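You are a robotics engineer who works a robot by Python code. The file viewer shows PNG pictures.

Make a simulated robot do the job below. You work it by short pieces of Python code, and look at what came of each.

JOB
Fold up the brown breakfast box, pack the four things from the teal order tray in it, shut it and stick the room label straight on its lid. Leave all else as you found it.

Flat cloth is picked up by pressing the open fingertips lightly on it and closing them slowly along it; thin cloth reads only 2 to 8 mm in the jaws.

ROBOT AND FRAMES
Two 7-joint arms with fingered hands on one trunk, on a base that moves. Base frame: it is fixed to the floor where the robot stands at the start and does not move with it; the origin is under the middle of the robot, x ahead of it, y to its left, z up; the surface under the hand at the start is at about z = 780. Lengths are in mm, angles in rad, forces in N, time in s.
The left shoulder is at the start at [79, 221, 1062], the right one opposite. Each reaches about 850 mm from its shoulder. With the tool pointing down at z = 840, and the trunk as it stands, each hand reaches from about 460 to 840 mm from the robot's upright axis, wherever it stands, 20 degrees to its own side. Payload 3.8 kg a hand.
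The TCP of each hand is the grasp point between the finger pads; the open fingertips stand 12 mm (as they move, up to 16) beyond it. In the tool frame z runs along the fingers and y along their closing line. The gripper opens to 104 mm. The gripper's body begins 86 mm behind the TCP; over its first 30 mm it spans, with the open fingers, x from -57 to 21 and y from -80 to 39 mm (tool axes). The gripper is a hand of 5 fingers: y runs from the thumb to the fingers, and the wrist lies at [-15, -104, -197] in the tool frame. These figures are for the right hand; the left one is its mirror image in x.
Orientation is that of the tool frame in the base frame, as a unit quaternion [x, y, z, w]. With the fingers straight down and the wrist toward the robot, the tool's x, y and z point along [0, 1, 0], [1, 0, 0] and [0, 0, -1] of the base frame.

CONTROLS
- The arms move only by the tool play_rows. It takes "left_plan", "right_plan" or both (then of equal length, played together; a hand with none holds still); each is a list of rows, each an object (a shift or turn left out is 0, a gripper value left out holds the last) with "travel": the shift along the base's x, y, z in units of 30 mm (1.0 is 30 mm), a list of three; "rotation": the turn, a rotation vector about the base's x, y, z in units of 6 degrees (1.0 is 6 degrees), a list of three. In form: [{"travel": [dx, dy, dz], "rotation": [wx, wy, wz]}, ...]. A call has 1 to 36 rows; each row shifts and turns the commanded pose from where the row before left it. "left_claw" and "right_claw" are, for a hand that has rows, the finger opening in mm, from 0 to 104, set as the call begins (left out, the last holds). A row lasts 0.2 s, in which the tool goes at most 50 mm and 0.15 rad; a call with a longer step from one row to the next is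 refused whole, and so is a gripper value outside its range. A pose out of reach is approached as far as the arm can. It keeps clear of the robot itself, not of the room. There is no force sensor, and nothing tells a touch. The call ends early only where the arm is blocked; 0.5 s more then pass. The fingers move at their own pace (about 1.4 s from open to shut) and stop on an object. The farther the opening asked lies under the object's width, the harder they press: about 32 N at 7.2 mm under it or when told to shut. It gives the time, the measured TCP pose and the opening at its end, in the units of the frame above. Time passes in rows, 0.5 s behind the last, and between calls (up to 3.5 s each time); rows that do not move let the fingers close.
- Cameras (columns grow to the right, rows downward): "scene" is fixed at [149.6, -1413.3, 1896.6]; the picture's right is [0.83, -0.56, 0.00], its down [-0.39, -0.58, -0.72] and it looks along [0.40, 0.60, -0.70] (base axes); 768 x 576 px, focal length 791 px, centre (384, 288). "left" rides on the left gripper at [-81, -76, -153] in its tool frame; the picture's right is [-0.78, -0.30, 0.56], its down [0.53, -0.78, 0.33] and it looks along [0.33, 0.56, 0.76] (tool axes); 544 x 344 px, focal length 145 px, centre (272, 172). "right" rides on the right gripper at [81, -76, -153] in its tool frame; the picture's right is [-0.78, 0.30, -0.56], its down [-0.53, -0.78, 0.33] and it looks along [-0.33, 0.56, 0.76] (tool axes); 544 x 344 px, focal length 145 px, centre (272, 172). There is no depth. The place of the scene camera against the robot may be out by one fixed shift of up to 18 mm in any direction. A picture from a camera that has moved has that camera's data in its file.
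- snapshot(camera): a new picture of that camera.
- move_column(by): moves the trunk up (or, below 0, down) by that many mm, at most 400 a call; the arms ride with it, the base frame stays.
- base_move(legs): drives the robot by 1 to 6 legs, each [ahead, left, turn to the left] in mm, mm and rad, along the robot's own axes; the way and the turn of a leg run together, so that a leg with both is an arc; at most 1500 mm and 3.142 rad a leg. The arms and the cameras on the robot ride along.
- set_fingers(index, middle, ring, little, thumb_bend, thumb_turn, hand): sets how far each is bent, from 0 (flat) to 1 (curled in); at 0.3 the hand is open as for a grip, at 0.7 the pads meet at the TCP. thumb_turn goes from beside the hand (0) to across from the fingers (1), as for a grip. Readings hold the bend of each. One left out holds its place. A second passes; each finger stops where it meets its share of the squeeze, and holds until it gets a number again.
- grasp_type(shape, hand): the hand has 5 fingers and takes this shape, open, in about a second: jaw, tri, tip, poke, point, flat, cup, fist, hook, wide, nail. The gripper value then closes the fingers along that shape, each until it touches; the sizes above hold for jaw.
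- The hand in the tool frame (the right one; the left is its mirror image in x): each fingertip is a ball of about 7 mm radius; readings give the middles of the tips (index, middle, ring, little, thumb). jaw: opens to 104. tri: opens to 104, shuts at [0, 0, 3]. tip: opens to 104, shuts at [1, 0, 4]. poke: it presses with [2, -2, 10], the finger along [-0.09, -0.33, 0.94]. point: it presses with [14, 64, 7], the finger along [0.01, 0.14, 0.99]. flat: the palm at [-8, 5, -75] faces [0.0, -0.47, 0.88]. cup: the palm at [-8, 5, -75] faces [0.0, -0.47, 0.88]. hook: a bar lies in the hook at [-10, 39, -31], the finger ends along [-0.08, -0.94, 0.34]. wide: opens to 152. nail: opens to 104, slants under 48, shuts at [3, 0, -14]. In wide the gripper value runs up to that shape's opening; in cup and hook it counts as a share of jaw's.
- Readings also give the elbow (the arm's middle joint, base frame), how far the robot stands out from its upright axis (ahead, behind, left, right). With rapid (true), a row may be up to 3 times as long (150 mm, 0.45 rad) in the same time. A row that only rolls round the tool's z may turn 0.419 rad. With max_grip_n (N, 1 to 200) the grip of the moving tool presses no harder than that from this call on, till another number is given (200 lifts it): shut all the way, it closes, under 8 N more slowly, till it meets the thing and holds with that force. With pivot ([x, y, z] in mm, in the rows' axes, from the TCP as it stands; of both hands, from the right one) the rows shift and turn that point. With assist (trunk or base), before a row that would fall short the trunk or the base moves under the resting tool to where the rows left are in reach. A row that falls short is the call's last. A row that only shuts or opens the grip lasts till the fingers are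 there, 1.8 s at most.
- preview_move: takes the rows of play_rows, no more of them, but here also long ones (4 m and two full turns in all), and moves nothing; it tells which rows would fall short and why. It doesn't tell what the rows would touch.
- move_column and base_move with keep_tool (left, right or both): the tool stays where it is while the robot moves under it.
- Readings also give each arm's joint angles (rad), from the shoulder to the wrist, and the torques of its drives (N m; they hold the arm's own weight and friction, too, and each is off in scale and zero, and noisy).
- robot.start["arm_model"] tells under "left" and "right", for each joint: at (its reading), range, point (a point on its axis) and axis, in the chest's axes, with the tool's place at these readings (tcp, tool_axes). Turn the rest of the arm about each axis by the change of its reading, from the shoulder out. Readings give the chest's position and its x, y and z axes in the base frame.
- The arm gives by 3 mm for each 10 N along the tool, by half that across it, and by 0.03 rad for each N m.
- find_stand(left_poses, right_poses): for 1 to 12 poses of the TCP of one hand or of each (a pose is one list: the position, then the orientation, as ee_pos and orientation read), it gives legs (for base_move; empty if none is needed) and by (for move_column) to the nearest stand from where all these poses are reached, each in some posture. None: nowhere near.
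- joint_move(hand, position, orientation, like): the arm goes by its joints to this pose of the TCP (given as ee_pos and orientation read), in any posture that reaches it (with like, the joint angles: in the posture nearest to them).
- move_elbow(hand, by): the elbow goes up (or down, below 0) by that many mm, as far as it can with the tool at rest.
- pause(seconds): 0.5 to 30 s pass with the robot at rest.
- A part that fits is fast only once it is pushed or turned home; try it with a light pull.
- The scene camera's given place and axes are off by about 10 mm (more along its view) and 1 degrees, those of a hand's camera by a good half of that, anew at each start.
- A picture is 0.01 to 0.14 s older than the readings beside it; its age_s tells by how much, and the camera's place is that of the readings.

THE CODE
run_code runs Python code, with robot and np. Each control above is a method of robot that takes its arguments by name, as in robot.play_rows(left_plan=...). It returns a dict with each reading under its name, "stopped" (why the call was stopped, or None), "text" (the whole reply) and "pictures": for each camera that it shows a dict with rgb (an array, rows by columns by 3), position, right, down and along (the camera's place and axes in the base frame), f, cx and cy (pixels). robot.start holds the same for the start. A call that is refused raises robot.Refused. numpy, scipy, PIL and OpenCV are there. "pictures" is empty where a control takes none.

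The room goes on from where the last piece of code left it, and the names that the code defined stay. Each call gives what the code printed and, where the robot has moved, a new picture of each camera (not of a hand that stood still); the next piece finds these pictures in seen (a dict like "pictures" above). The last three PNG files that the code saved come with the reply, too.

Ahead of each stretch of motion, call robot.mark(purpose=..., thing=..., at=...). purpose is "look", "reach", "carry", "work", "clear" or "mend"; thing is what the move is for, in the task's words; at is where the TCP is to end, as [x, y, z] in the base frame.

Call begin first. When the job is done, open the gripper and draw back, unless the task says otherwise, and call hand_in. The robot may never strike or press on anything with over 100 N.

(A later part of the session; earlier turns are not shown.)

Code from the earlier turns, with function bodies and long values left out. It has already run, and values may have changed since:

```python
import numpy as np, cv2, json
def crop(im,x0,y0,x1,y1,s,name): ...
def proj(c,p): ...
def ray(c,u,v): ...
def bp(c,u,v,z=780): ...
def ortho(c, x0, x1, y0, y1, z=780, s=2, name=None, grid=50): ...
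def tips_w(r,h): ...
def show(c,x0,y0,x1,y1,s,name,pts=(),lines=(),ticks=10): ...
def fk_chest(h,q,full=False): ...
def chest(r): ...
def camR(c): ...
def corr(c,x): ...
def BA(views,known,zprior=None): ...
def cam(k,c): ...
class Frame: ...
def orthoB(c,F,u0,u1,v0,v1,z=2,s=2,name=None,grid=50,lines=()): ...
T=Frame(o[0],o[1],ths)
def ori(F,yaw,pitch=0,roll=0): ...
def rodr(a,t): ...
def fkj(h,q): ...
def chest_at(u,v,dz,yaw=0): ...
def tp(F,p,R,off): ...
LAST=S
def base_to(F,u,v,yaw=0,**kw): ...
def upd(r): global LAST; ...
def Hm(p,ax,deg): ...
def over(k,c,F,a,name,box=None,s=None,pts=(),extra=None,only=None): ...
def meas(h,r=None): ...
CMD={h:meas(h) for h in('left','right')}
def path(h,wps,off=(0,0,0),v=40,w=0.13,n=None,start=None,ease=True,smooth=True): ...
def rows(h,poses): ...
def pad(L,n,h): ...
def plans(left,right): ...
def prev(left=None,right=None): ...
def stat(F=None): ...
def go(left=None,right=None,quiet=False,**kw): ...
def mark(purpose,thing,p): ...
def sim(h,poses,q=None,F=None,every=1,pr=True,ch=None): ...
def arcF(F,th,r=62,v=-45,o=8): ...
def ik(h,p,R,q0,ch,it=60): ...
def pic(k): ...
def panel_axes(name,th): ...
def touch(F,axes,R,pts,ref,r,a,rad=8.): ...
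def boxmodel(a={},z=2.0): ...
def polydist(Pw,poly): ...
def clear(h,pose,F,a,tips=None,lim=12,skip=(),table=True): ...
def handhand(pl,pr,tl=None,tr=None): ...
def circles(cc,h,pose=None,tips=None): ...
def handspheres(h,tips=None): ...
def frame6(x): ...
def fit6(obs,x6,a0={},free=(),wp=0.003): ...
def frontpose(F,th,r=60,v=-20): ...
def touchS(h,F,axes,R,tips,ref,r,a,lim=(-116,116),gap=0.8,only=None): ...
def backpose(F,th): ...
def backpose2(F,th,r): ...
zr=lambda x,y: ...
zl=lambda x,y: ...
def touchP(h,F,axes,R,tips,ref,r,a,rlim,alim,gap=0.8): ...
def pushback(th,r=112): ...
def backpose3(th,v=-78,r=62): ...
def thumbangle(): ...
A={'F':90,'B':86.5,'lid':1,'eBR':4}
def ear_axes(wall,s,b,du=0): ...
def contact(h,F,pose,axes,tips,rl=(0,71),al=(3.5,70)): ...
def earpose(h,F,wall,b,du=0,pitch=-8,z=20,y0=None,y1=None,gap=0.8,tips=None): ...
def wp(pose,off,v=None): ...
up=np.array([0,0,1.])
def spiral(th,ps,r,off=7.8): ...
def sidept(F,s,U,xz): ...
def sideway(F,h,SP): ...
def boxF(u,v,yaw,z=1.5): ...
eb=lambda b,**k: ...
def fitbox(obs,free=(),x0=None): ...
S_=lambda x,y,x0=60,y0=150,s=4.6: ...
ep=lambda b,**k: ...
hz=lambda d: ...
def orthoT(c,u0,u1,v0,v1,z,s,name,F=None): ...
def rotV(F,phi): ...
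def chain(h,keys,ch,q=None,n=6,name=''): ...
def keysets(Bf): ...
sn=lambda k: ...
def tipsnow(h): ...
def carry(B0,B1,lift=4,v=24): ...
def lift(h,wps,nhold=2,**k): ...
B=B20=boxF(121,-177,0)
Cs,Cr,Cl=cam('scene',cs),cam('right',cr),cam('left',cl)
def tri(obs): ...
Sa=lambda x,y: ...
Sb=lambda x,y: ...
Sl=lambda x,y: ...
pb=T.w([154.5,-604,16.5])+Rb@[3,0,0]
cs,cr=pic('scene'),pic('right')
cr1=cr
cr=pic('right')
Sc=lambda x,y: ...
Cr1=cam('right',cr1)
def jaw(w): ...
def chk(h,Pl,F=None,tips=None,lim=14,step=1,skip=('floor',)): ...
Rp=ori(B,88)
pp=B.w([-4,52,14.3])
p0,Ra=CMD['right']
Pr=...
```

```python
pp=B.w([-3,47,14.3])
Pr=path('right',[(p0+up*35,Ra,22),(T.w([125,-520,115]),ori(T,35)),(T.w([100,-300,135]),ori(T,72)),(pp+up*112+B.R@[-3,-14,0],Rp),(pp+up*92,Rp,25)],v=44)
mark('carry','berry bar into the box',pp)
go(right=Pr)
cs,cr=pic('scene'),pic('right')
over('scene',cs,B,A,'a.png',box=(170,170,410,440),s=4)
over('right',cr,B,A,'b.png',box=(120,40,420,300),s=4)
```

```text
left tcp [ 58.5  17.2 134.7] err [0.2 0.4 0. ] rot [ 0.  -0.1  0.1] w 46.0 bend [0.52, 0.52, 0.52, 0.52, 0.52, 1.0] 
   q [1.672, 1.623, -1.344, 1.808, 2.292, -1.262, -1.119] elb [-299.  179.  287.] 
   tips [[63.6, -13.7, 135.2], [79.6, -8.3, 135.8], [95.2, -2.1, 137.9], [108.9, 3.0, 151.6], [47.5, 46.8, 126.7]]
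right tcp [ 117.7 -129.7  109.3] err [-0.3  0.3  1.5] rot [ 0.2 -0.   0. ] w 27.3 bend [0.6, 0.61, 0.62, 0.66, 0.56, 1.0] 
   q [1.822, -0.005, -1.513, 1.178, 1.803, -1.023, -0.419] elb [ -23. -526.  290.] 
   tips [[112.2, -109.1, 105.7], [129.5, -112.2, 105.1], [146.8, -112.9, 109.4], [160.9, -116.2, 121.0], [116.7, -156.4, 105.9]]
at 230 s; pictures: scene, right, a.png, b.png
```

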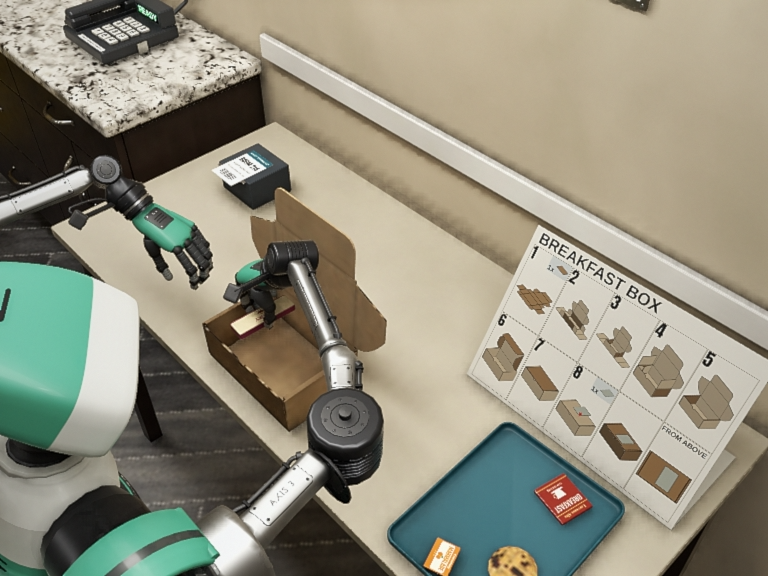

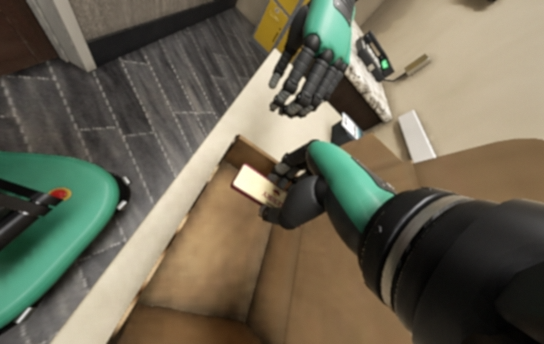

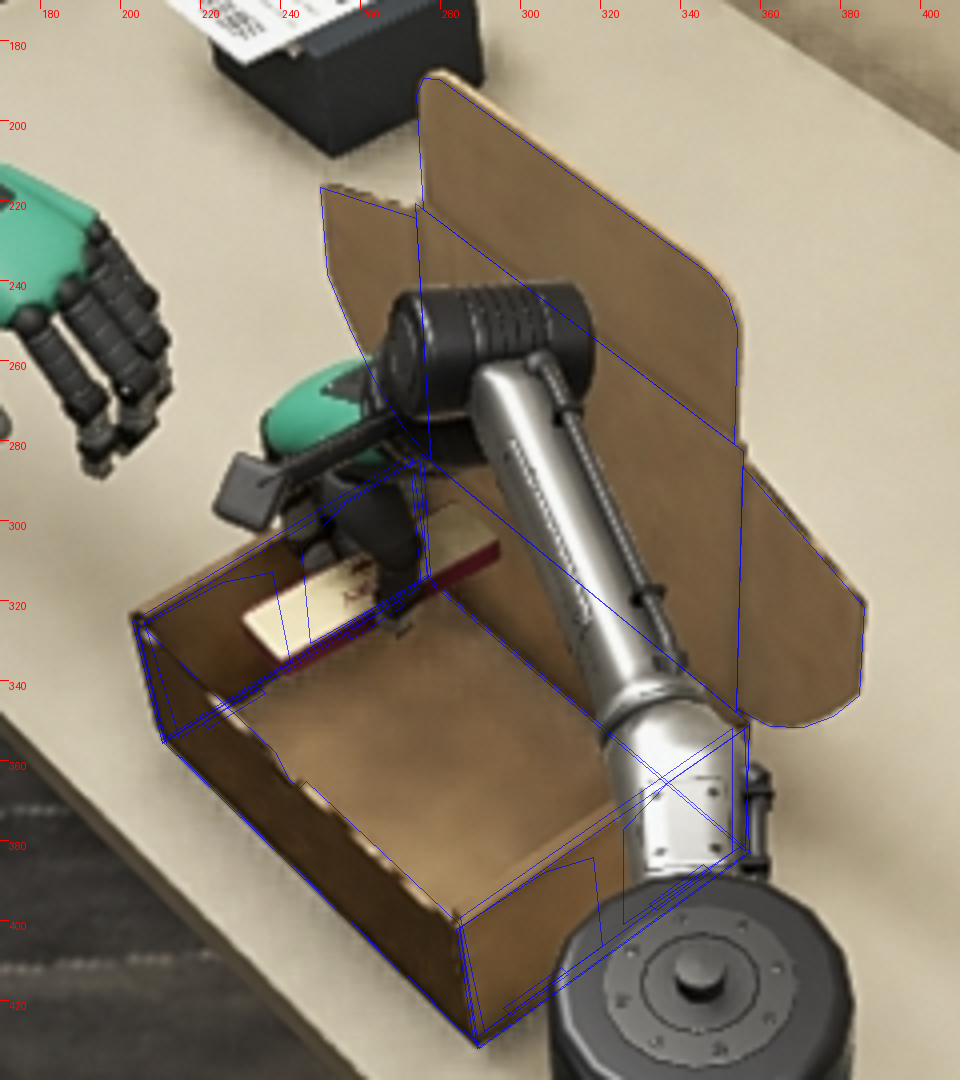

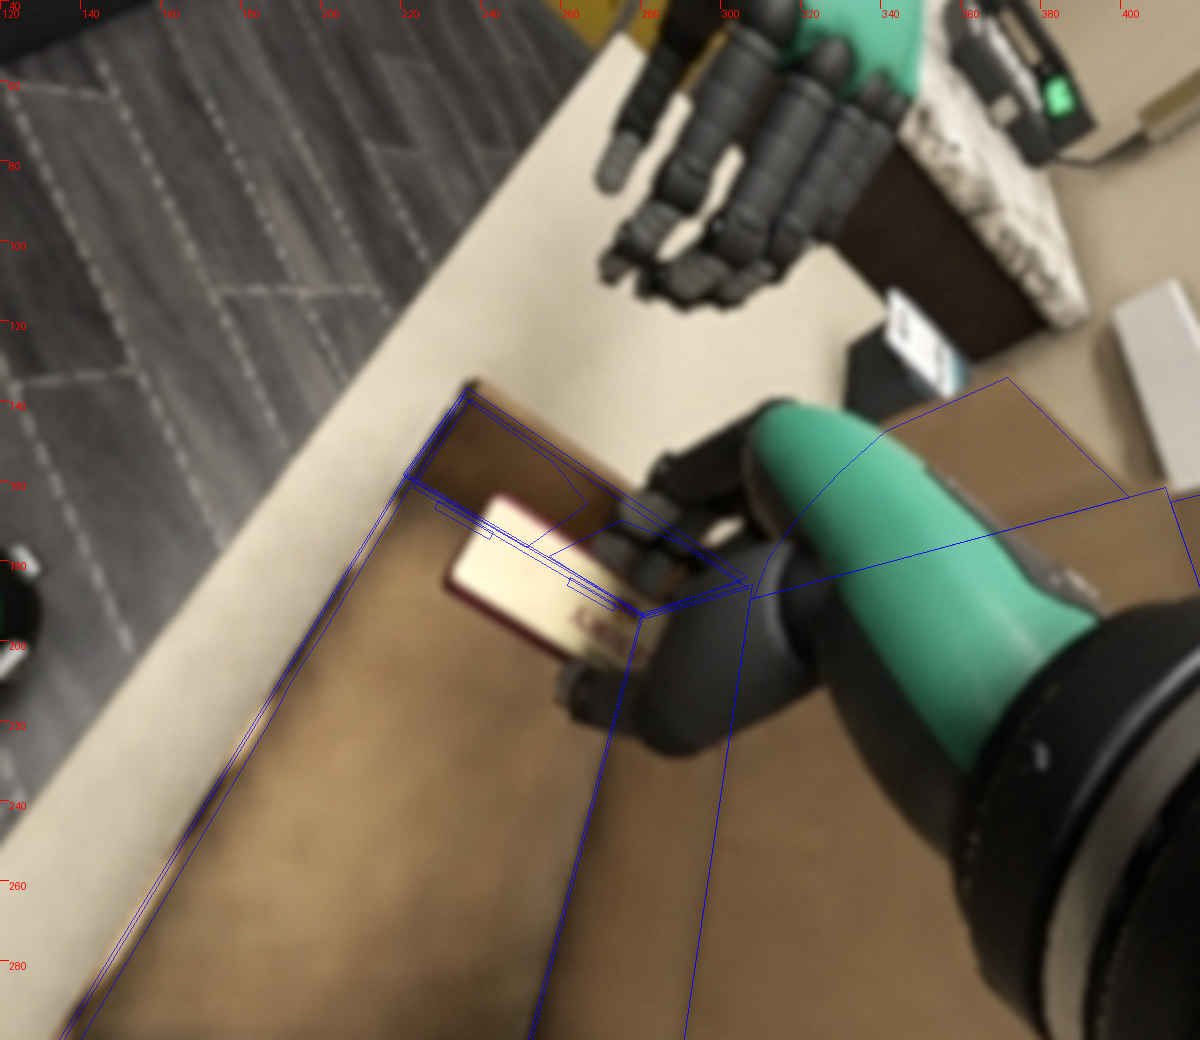

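```python
pp=B.w([-3,48,13.0])
go(right=path('right',[(pp+up*14,Rp,30),(pp,Rp,9)]),quiet=True)
print(T.l(meas('right')[0]).round(1))
mark('clear','berry bar',pp+up*100)
go(right=[CMD['right']],right_claw=46)
cs,cr=pic('scene'),pic('right')
over('scene',cs,B,A,'a.png',box=(170,170,410,440),s=4)
over('right',cr,B,A,'b.png',box=(120,40,420,300),s=4)
```

```text
[ 120.3 -128.5   14.2]
left tcp [ 58.1  17.1 134.7] err [-0.3  0.2  0. ] rot [ 0.  -0.1  0.1] w 46.0 bend [0.52, 0.52, 0.52, 0.52, 0.52, 1.0] 
   q [1.67, 1.623, -1.346, 1.808, 2.292, -1.26, -1.119] elb [-299.  179.  286.] 
   tips [[63.1, -13.8, 135.2], [79.2, -8.4, 135.8], [94.8, -2.2, 137.9], [108.5, 2.9, 151.6], [47.0, 46.7, 126.7]]
right tcp [ 120.4 -128.4   13.8] err [ 2.4  0.6 -0.7] rot [ 0.2 -0.1  0. ] w 51.8 bend [0.49, 0.52, 0.52, 0.52, 0.51, 1.0] 
   q [1.67, -0.019, -1.595, 1.141, 1.731, -0.895, -0.482] elb [ -25. -522.  241.] 
   tips [[115.5, -93.2, 10.6], [132.2, -97.5, 10.1], [149.3, -97.9, 13.7], [164.2, -97.9, 25.5], [119.4, -163.1, 11.1]]
at 234 s; pictures: scene, right, a.png, b.png
```

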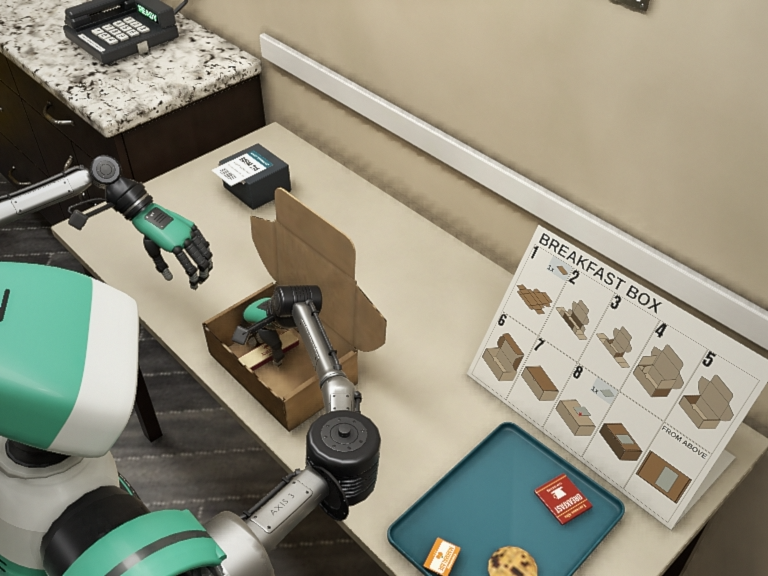

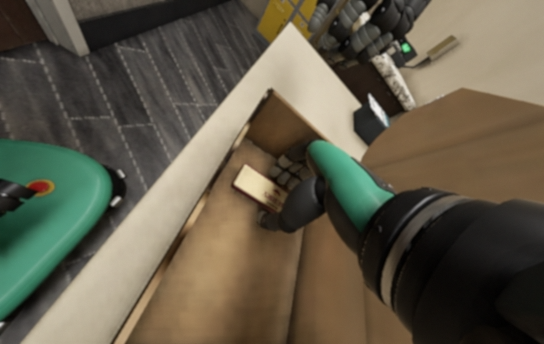

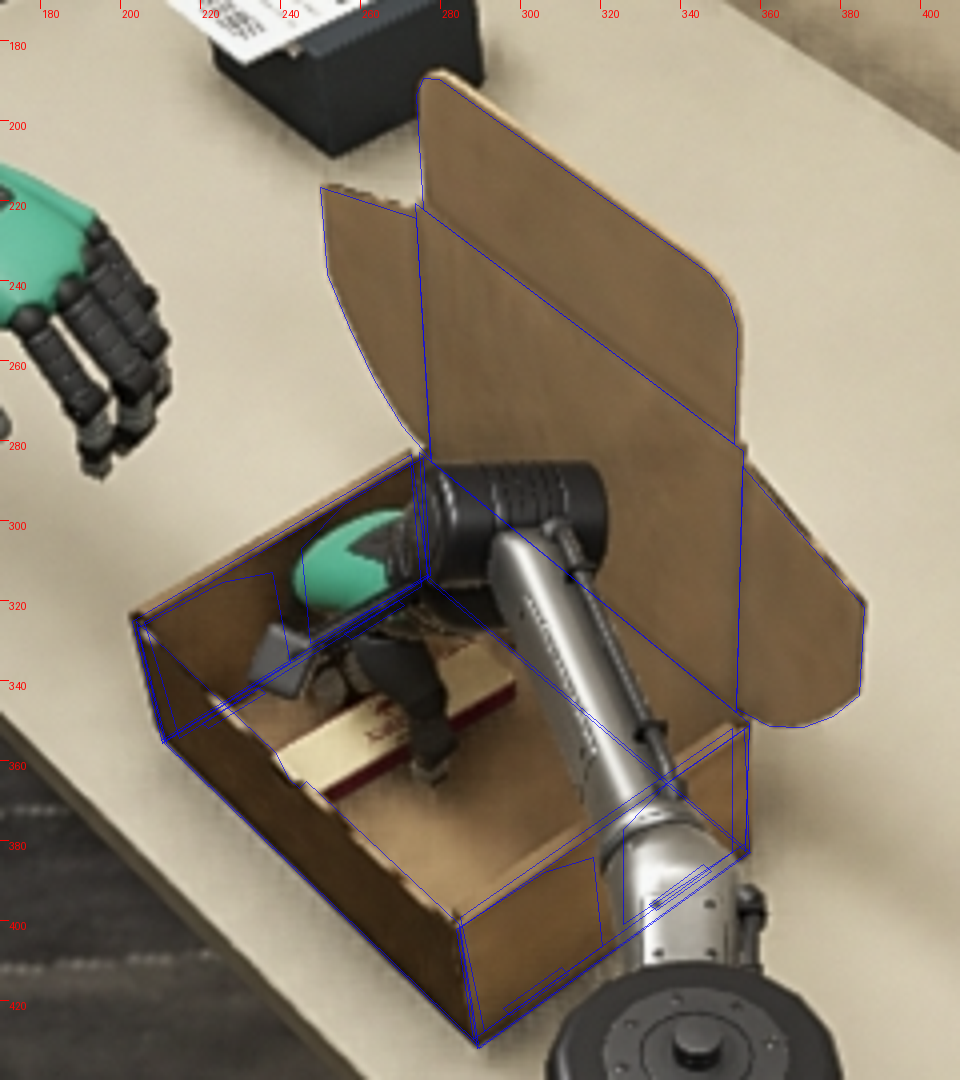

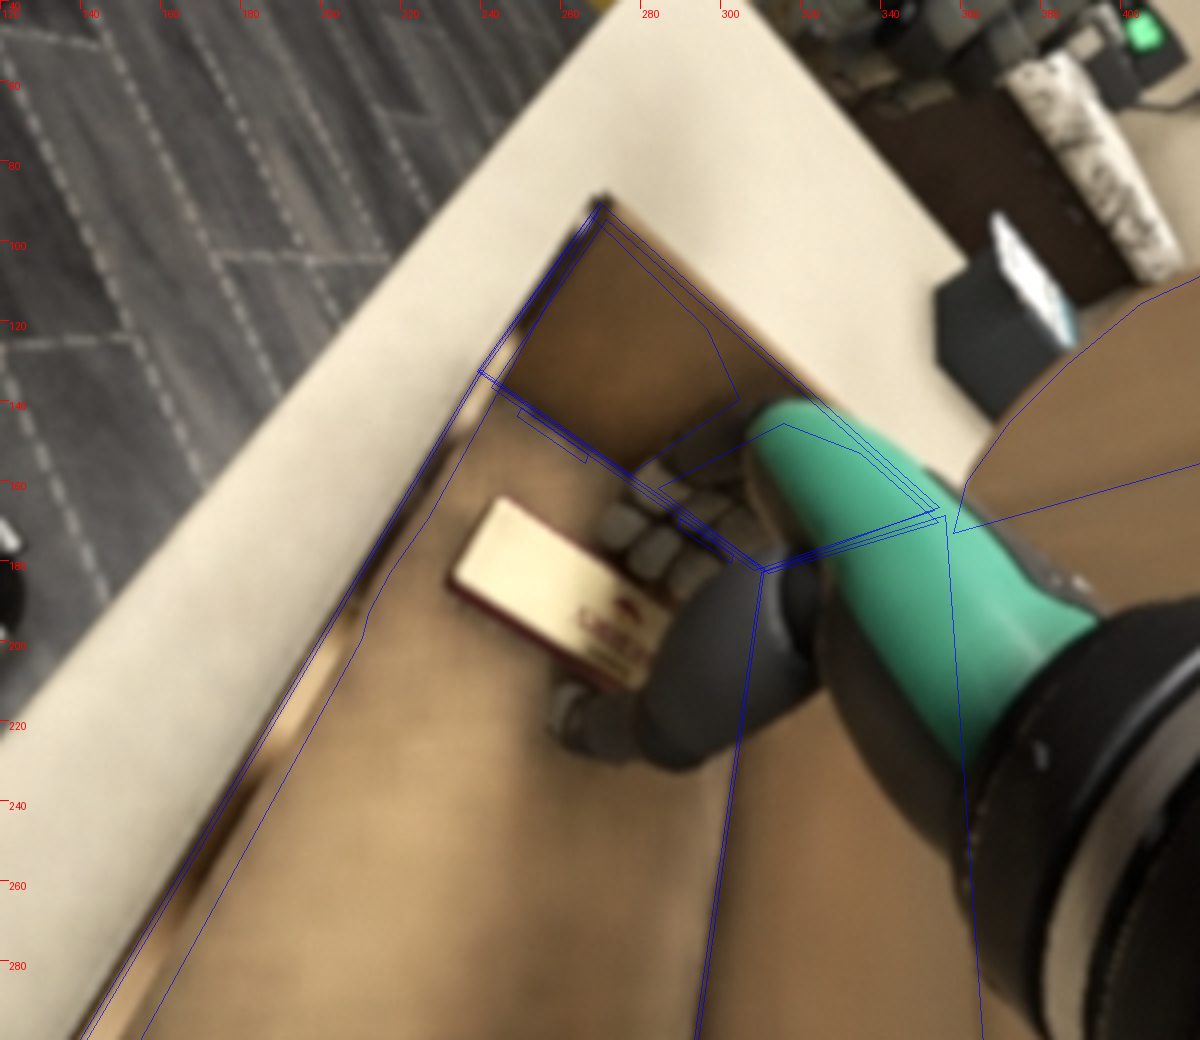

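```python
for z in(12,16): print(z,[T.l(bp(Cr1,*Sc(*q),780+z)).round(1)[:2].tolist() for q in[(150,385),(450,580),(760,795),(1205,790),(1262,400)]], [T.l(bp(Cr,*Sb(*q),780+z)).round(1)[:2].tolist() for q in[(300,430),(240,900),(330,995),(500,1000)]])
Rm=ori(T,108);pm=T.w([61.6,-631.2,15.5])+Rm@[4,0,0]
p0,Ra=CMD['right']
Pr=path('right',[(p0+up*30+B.R@[0,-2,0],Ra,25),(p0+up*95+B.R@[-6,-20,0],Ra),(T.w([100,-300,128]),ori(T,92)),(T.w([66,-560,100]),ori(T,104)),(pm+up*45,Rm,35),(pm,Rm,16)],v=44)
print(len(Pr));prev(right=Pr);chk('right',Pr)
print(np.round([B.l(q[0]) for q in Pr]).tolist())
```

```text
12 [[26.9, -563.2], [29.6, -613.0], [31.7, -675.7], [72.0, -775.2], [144.5, -769.9]] [[26.2, -578.3], [32.7, -751.3], [63.1, -775.8], [120.7, -772.3]]
16 [[27.4, -562.8], [30.0, -611.4], [32.1, -672.6], [71.5, -769.6], [142.2, -764.4]] [[25.3, -581.6], [31.8, -752.2], [61.8, -776.4], [118.6, -773.0]]
20
every row is in reach
right fingertips at the last pose, as now bent (base frame): [[496.0, -980.0, 791.0], [513.0, -976.0, 791.0], [528.0, -968.0, 795.0], [541.0, -960.0, 807.0], [533.0, -1039.0, 792.0]]
0 [-3. 48. 22.] mid/IL:2 mid/eBL:6 ring/IL:8 mid/OL:8 idx/IL:9 ring/eBL:11 idx/eFL:12 mid/eFL:13
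1 [-3. 45. 49.] mid/IL:5 ring/IL:10 mid/OL:11 mid/eBL:11 idx/IL:11
[[-3.0, 48.0, 22.0], [-3.0, 45.0, 49.0], [-7.0, 35.0, 95.0], [-10.0, 17.0, 113.0], [-13.0, -19.0, 120.0], [-16.0, -65.0, 124.0], [-20.0, -111.0, 126.0], [-24.0, -152.0, 126.0], [-30.0, -194.0, 124.0], [-35.0, -236.0, 121.0], [-41.0, -277.0, 116.0], [-46.0, -317.0, 111.0], [-51.0, -355.0, 104.0], [-56.0, -388.0, 97.0], [-60.0, -425.0, 83.0], [-63.0, -452.0, 66.0], [-63.0, -455.0, 50.0], [-63.0, -455.0, 36.0], [-63.0, -455.0, 21.0], [-63.0, -455.0, 14.0]]
at 234 s; pictures: scene
```

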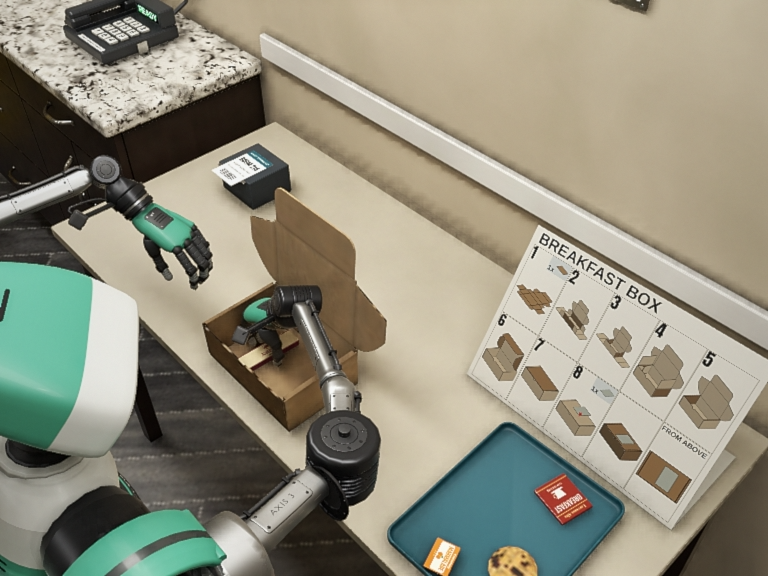

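```python
pm=T.w([61.6,-631.2,15.5])+Rm@[3,0,0]
Pr=path('right',[(p0+up*30+B.R@[0,-2,0],Ra,25),(p0+up*95+B.R@[-6,-20,0],Ra),(T.w([100,-300,128]),ori(T,92)),(T.w([66,-560,100]),ori(T,104)),(pm+up*32,Rm,35)],v=44)
mark('reach','marmalade in the teal order tray',pm)
go(right=Pr)
cs,cr=pic('scene'),pic('right')
mc=[[31.2,-622,19],[79.2,-604.2,19],[92.6,-640.6,19],[43.4,-658.4,19],[31.2,-622,19]]
tw=tips_w(LAST,'right');tl=T.l(tw)
show(cam('right',cr),180,110,360,270,6,'a.png',pts=list(tw),lines=[T.w(np.array(mc,float))]+[np.array([p,p-up*(q[2]-12)]) for p,q in zip(tw,tl)])
over('scene',cs,B,A,'b.png',box=(170,170,410,440),s=4,only=['floor'])
```

```text
left tcp [ 58.2  17.3 134.7] err [-0.1  0.4  0. ] rot [ 0.  -0.1  0.1] w 46.0 bend [0.52, 0.52, 0.52, 0.52, 0.52, 1.0] 
   q [1.669, 1.623, -1.347, 1.806, 2.292, -1.258, -1.121] elb [-300.  176.  289.] 
   tips [[63.3, -13.6, 135.2], [79.3, -8.2, 135.8], [94.9, -2.0, 137.9], [108.6, 3.1, 151.6], [47.2, 46.9, 126.7]]
right tcp [  58.8 -633.    47.3] err [ 0.  -0.8 -0.2] rot [ 0.4  0.2 -0. ] w 44.6 bend [0.53, 0.52, 0.53, 0.52, 0.53, 1.0] 
   q [1.525, 1.281, -1.347, 1.691, 2.136, -1.484, -1.529] elb [-206. -830.  259.] 
   tips [[44.2, -605.8, 43.0], [59.8, -601.1, 43.7], [76.3, -595.5, 47.9], [90.0, -588.3, 59.3], [68.6, -663.0, 44.0]]
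at 238 s; pictures: scene, right, a.png, b.png
```

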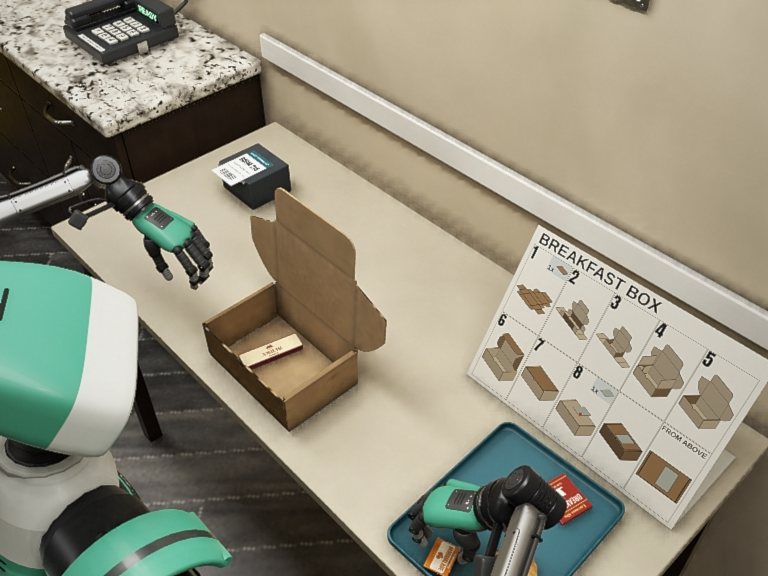

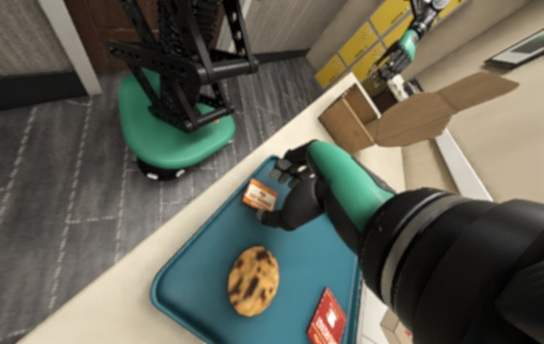

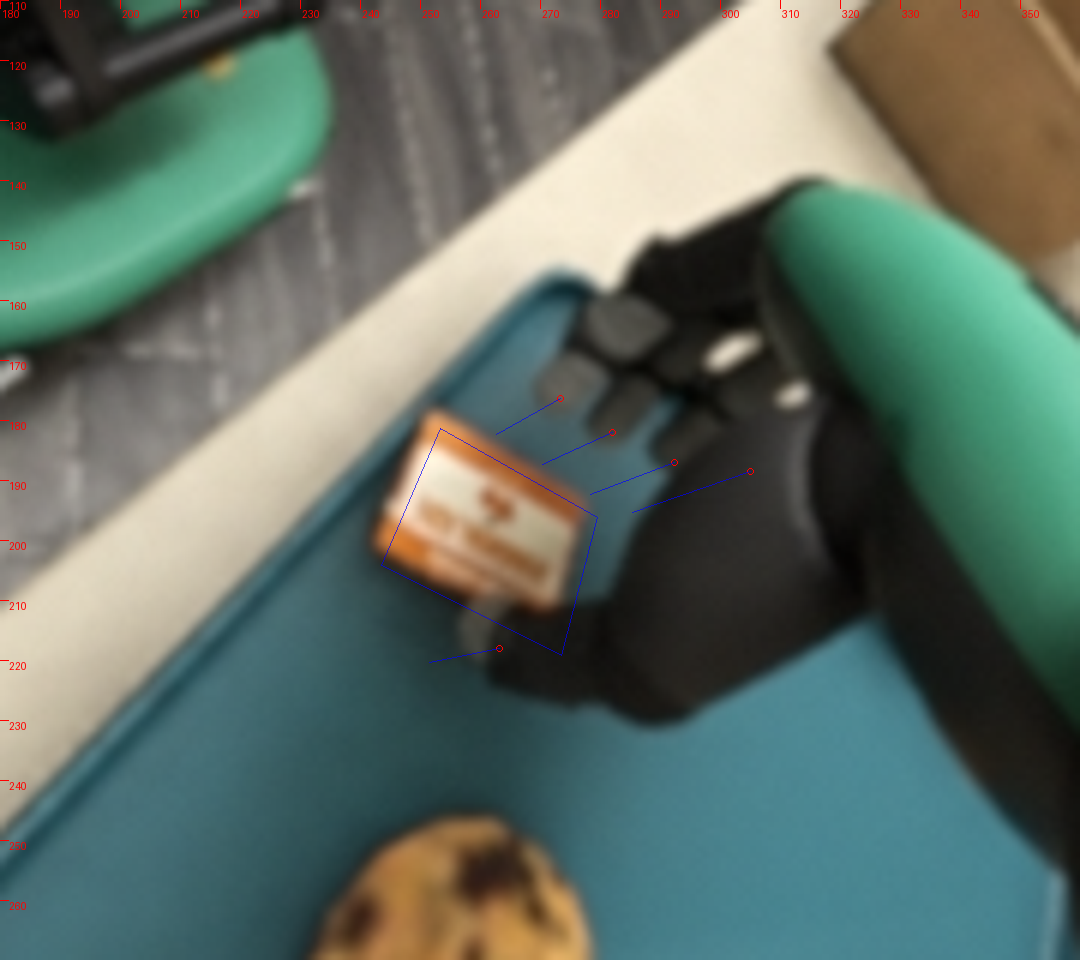

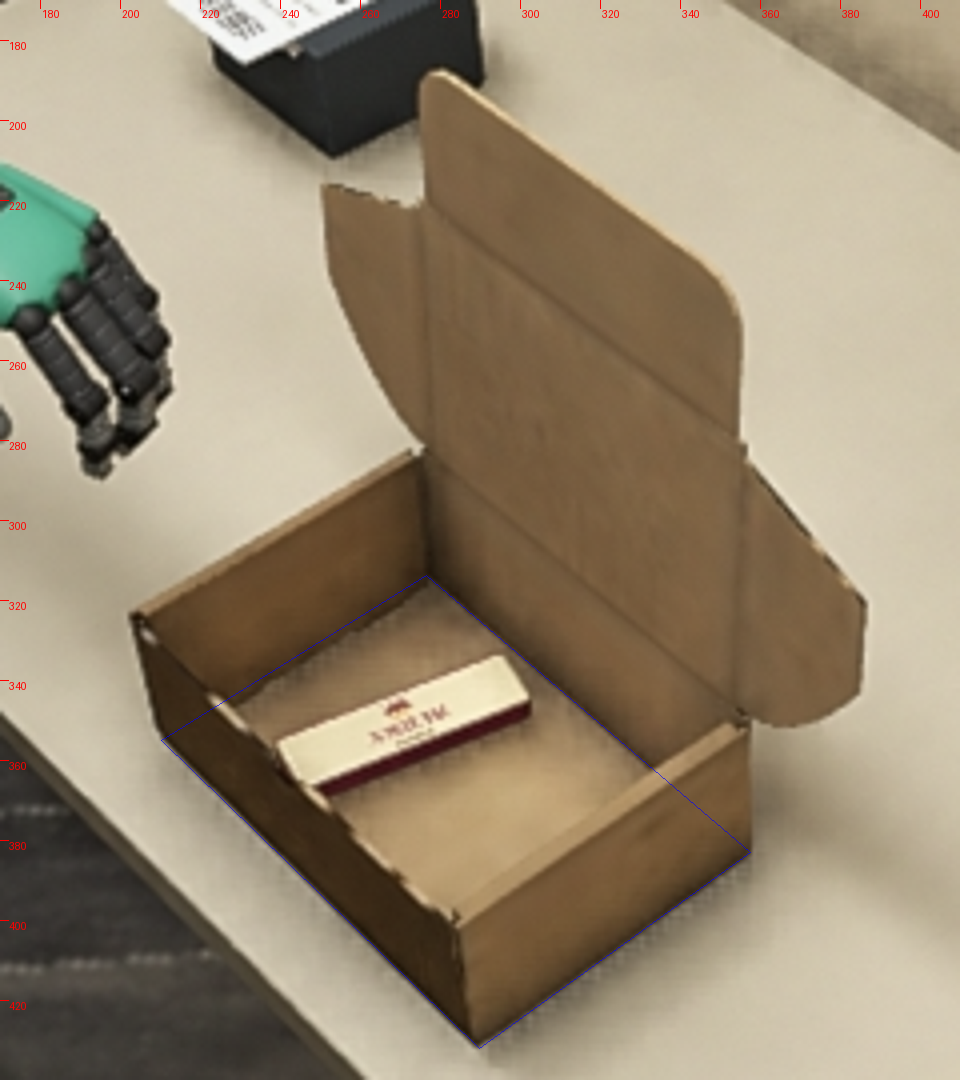

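```python
cr2=cr;Cs_=cam('scene',cs)
print('bar',[B.l(bp(Cs_,170+x/4,170+y/4,780+18)).round(1)[:2].tolist() for x,y in[(275,740),(503,655),(531,700),(318,790)]])
pm2=pm+Rm@[0,1.5,0]
go(right=path('right',[(pm2+up*18,Rm,7),(pm2,Rm,9)]),right_claw=58,quiet=True)
print(T.l(meas('right')[0]).round(1),LAST['right_gripper_width'])
cr=pic('right');show(cam('right',cr),180,110,360,270,6,'a.png',pts=list(tips_w(LAST,'right')))
```

```text
bar [[-44.6, 70.7], [63.9, 40.3], [55.7, 9.4], [-48.0, 33.1]]
[  59.8 -631.5   15.7] 56.6
at 239 s; pictures: scene, right, a.png
```

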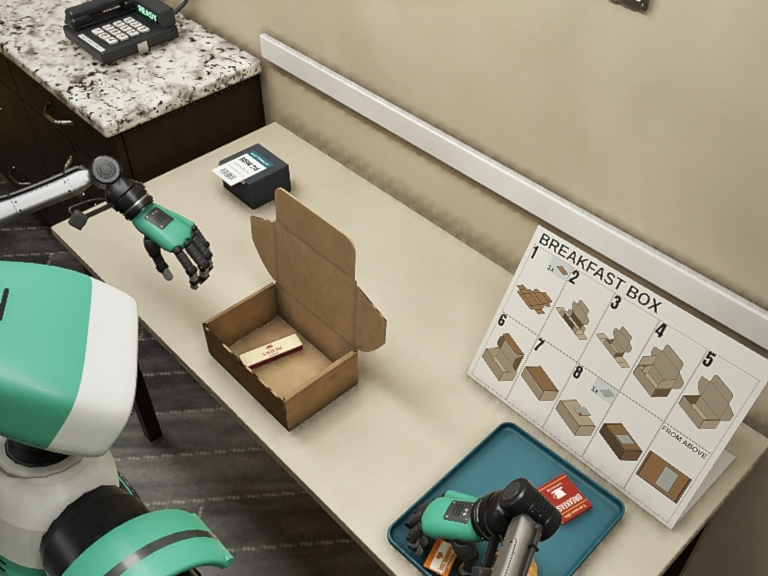

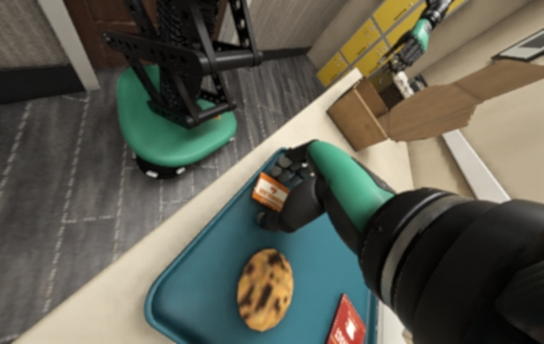

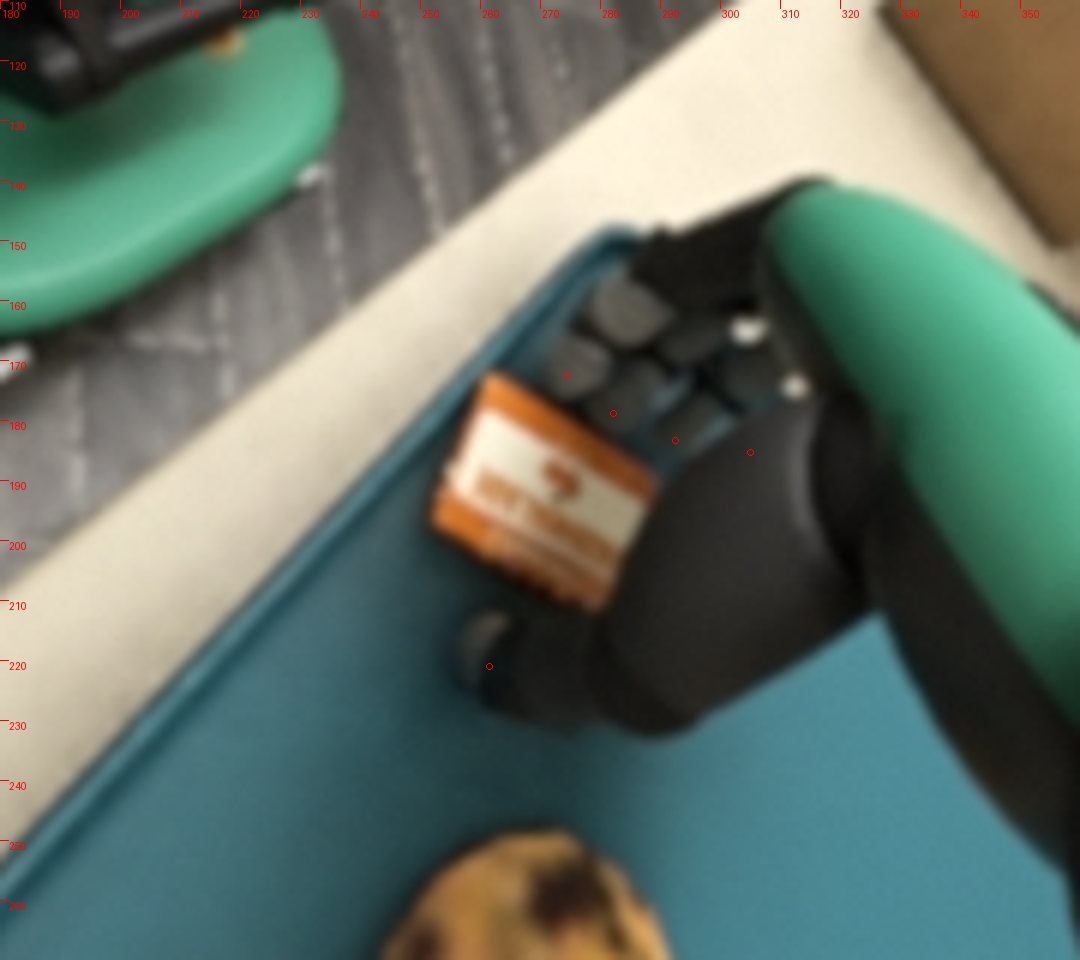

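```python
cr3=cr
go(right=[CMD['right']],right_claw=0,max_grip_n=12)
cr=pic('right');show(cam('right',cr),180,110,360,270,6,'a.png',pts=list(tips_w(LAST,'right')))
Rp=ori(B,77);pp=B.w([-35,-16,12.5])+Rp@[3,0,0]
p0,Ra=CMD['right']
Pr=path('right',[(p0+up*35,Ra,22),(T.w([62,-540,110]),ori(T,100)),(T.w([72,-330,128]),ori(T,86)),(pp+up*110+B.R@[-3,-14,0],Rp),(pp+up*70,Rp,30),(pp+up*12,Rp,25),(pp,Rp,8)],v=44)
print(len(Pr));prev(right=Pr);chk('right',Pr);print(clear('right',Pr[-1],B,A,jaw(58),lim=15,skip=('floor',),table=False))
```

```text
left tcp [ 58.2  17.1 134.6] err [-0.2  0.2 -0.1] rot [ 0.  -0.1  0.1] w 46.0 bend [0.52, 0.52, 0.52, 0.52, 0.52, 1.0] 
   q [1.669, 1.621, -1.347, 1.806, 2.292, -1.258, -1.122] elb [-300.  176.  289.] 
   tips [[63.2, -13.8, 135.1], [79.3, -8.4, 135.7], [94.9, -2.2, 137.8], [108.6, 2.9, 151.5], [47.1, 46.7, 126.6]]
right tcp [  59.5 -632.    15.9] err [ 1.2 -1.3  0.4] rot [0.2 0.  0.1] w 44.7 bend [0.54, 0.54, 0.54, 0.53, 0.51, 1.0] 
   q [1.47, 1.269, -1.365, 1.677, 2.112, -1.429, -1.569] elb [-207. -827.  254.] 
   tips [[45.4, -606.4, 12.3], [61.2, -602.0, 12.3], [77.9, -597.0, 16.4], [90.9, -589.3, 27.9], [69.6, -662.8, 13.3]]
20
every row is in reach
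right fingertips at the last pose, as now bent (base frame): [[470.0, -541.0, 789.0], [487.0, -543.0, 789.0], [504.0, -544.0, 793.0], [519.0, -542.0, 805.0], [472.0, -602.0, 790.0]]
17 [-38. -15.  23.] th/F:12
18 [-38. -15.  14.] th/F:12
19 [-38. -15.  12.] th/F:11
th/F:11
at 240 s; pictures: scene, right, a.png
```

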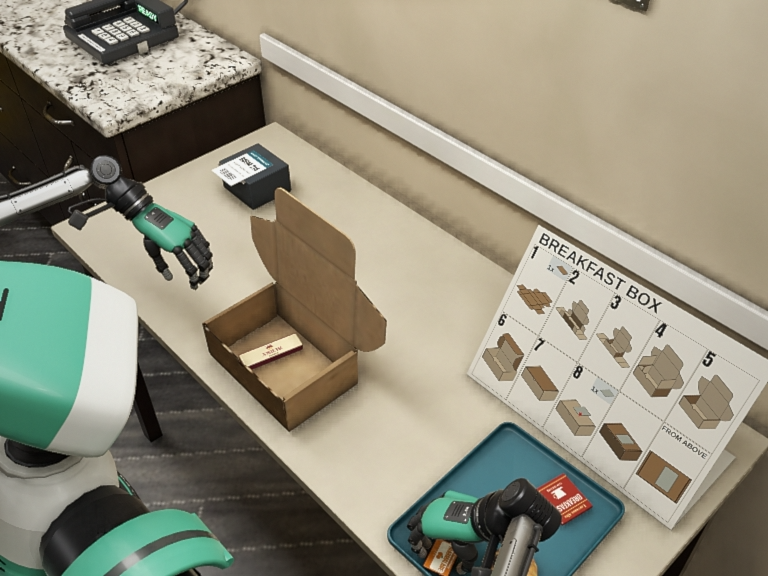

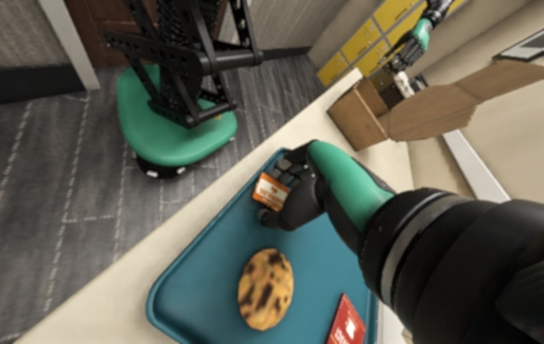

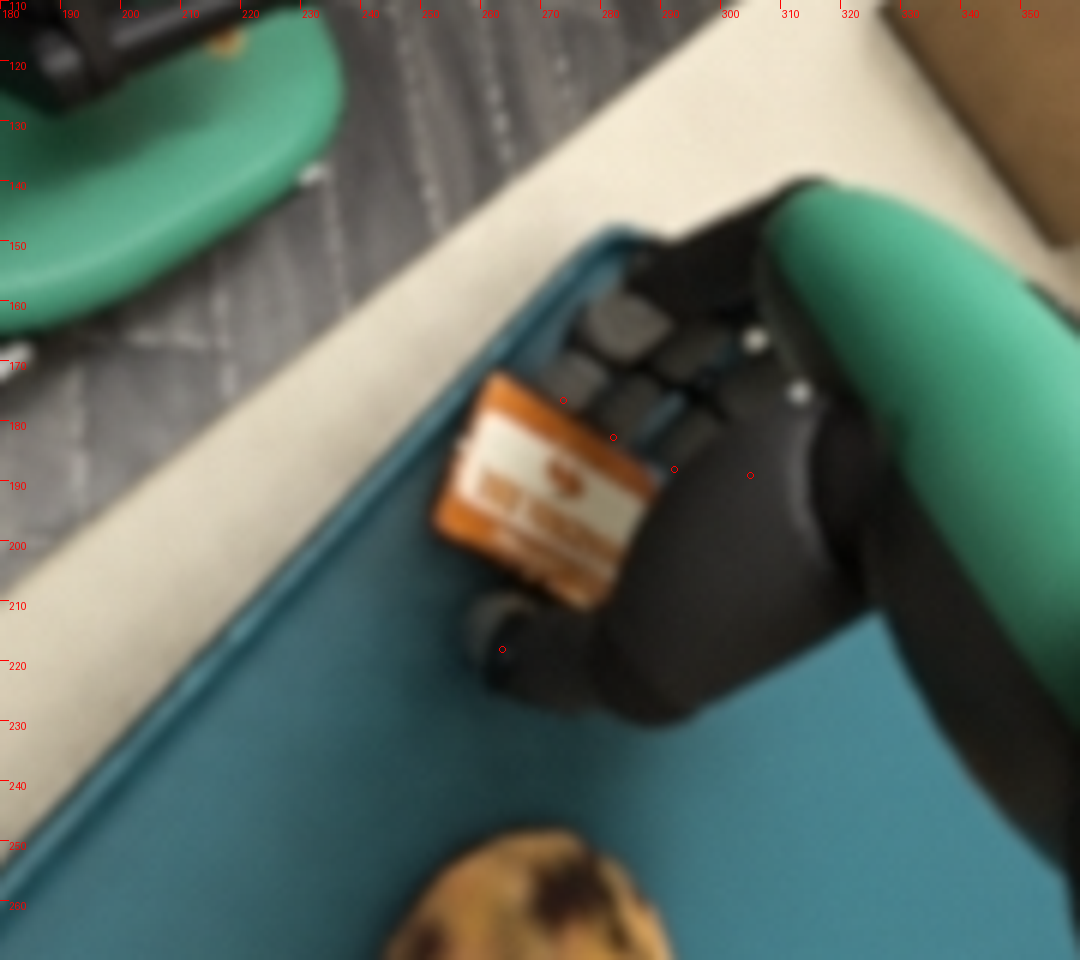

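```python
r=robot.snapshot(camera='right');print({k:r[k] for k in r if k.startswith('right') and ('width' in k or 'bend' in k or 'tips' in k)}, r['text'][:300])
print(T.l(tipsnow('right')).round(1))
cr=r['pictures']['right'];show(cam('right',cr),220,140,330,240,9,'a.png',pts=list(tipsnow('right')))
```

```text
{} taken
[[  44.4 -606.    11. ]
 [  60.3 -601.4   11. ]
 [  76.4 -595.8   15. ]
 [  89.8 -587.8   27. ]
 [  68.1 -661.3   12. ]]
at 240 s; pictures: scene, a.png
```

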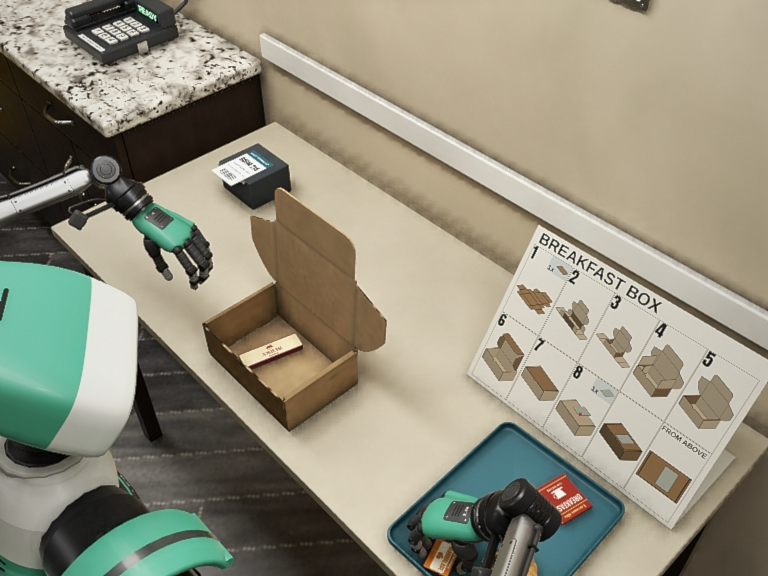

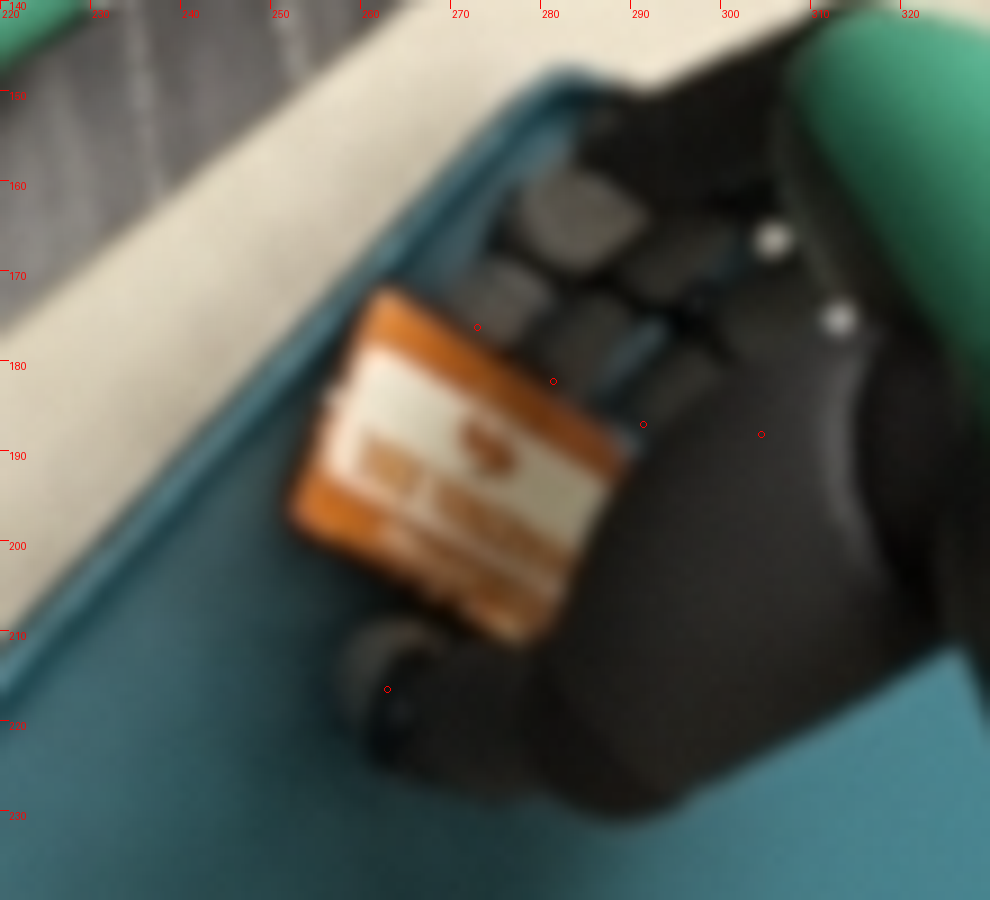

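```python
upd(robot.pause(seconds=0.8));stat()
cr=sn('right');show(cam('right',cr),220,140,330,240,9,'a.png',pts=list(tips_w(LAST,'right')))
```

```text
left tcp [ 57.9  17.3 134.6] err [-0.4  0.5 -0.1] rot [ 0.  -0.1  0.1] w 46.0 bend [0.52, 0.52, 0.52, 0.52, 0.52, 1.0] 
   q [1.669, 1.621, -1.347, 1.806, 2.292, -1.258, -1.122] elb [-300.  176.  289.] 
   tips [[63.0, -13.6, 135.1], [79.0, -8.2, 135.7], [94.6, -2.0, 137.8], [108.3, 3.1, 151.5], [46.9, 46.9, 126.6]]
right tcp [  58.8 -630.9   17. ] err [ 0.5 -0.2  1.5] rot [ 0.1 -0.2 -0. ] w 25.6 bend [0.61, 0.61, 0.63, 0.62, 0.57, 1.0] 
   q [1.471, 1.267, -1.365, 1.679, 2.108, -1.429, -1.566] elb [-205. -826.  254.] 
   tips [[47.1, -616.5, 13.7], [62.8, -609.6, 12.8], [80.2, -606.9, 17.1], [93.4, -599.1, 29.4], [67.6, -657.8, 13.2]]
at 241 s; pictures: scene, right, a.png
```

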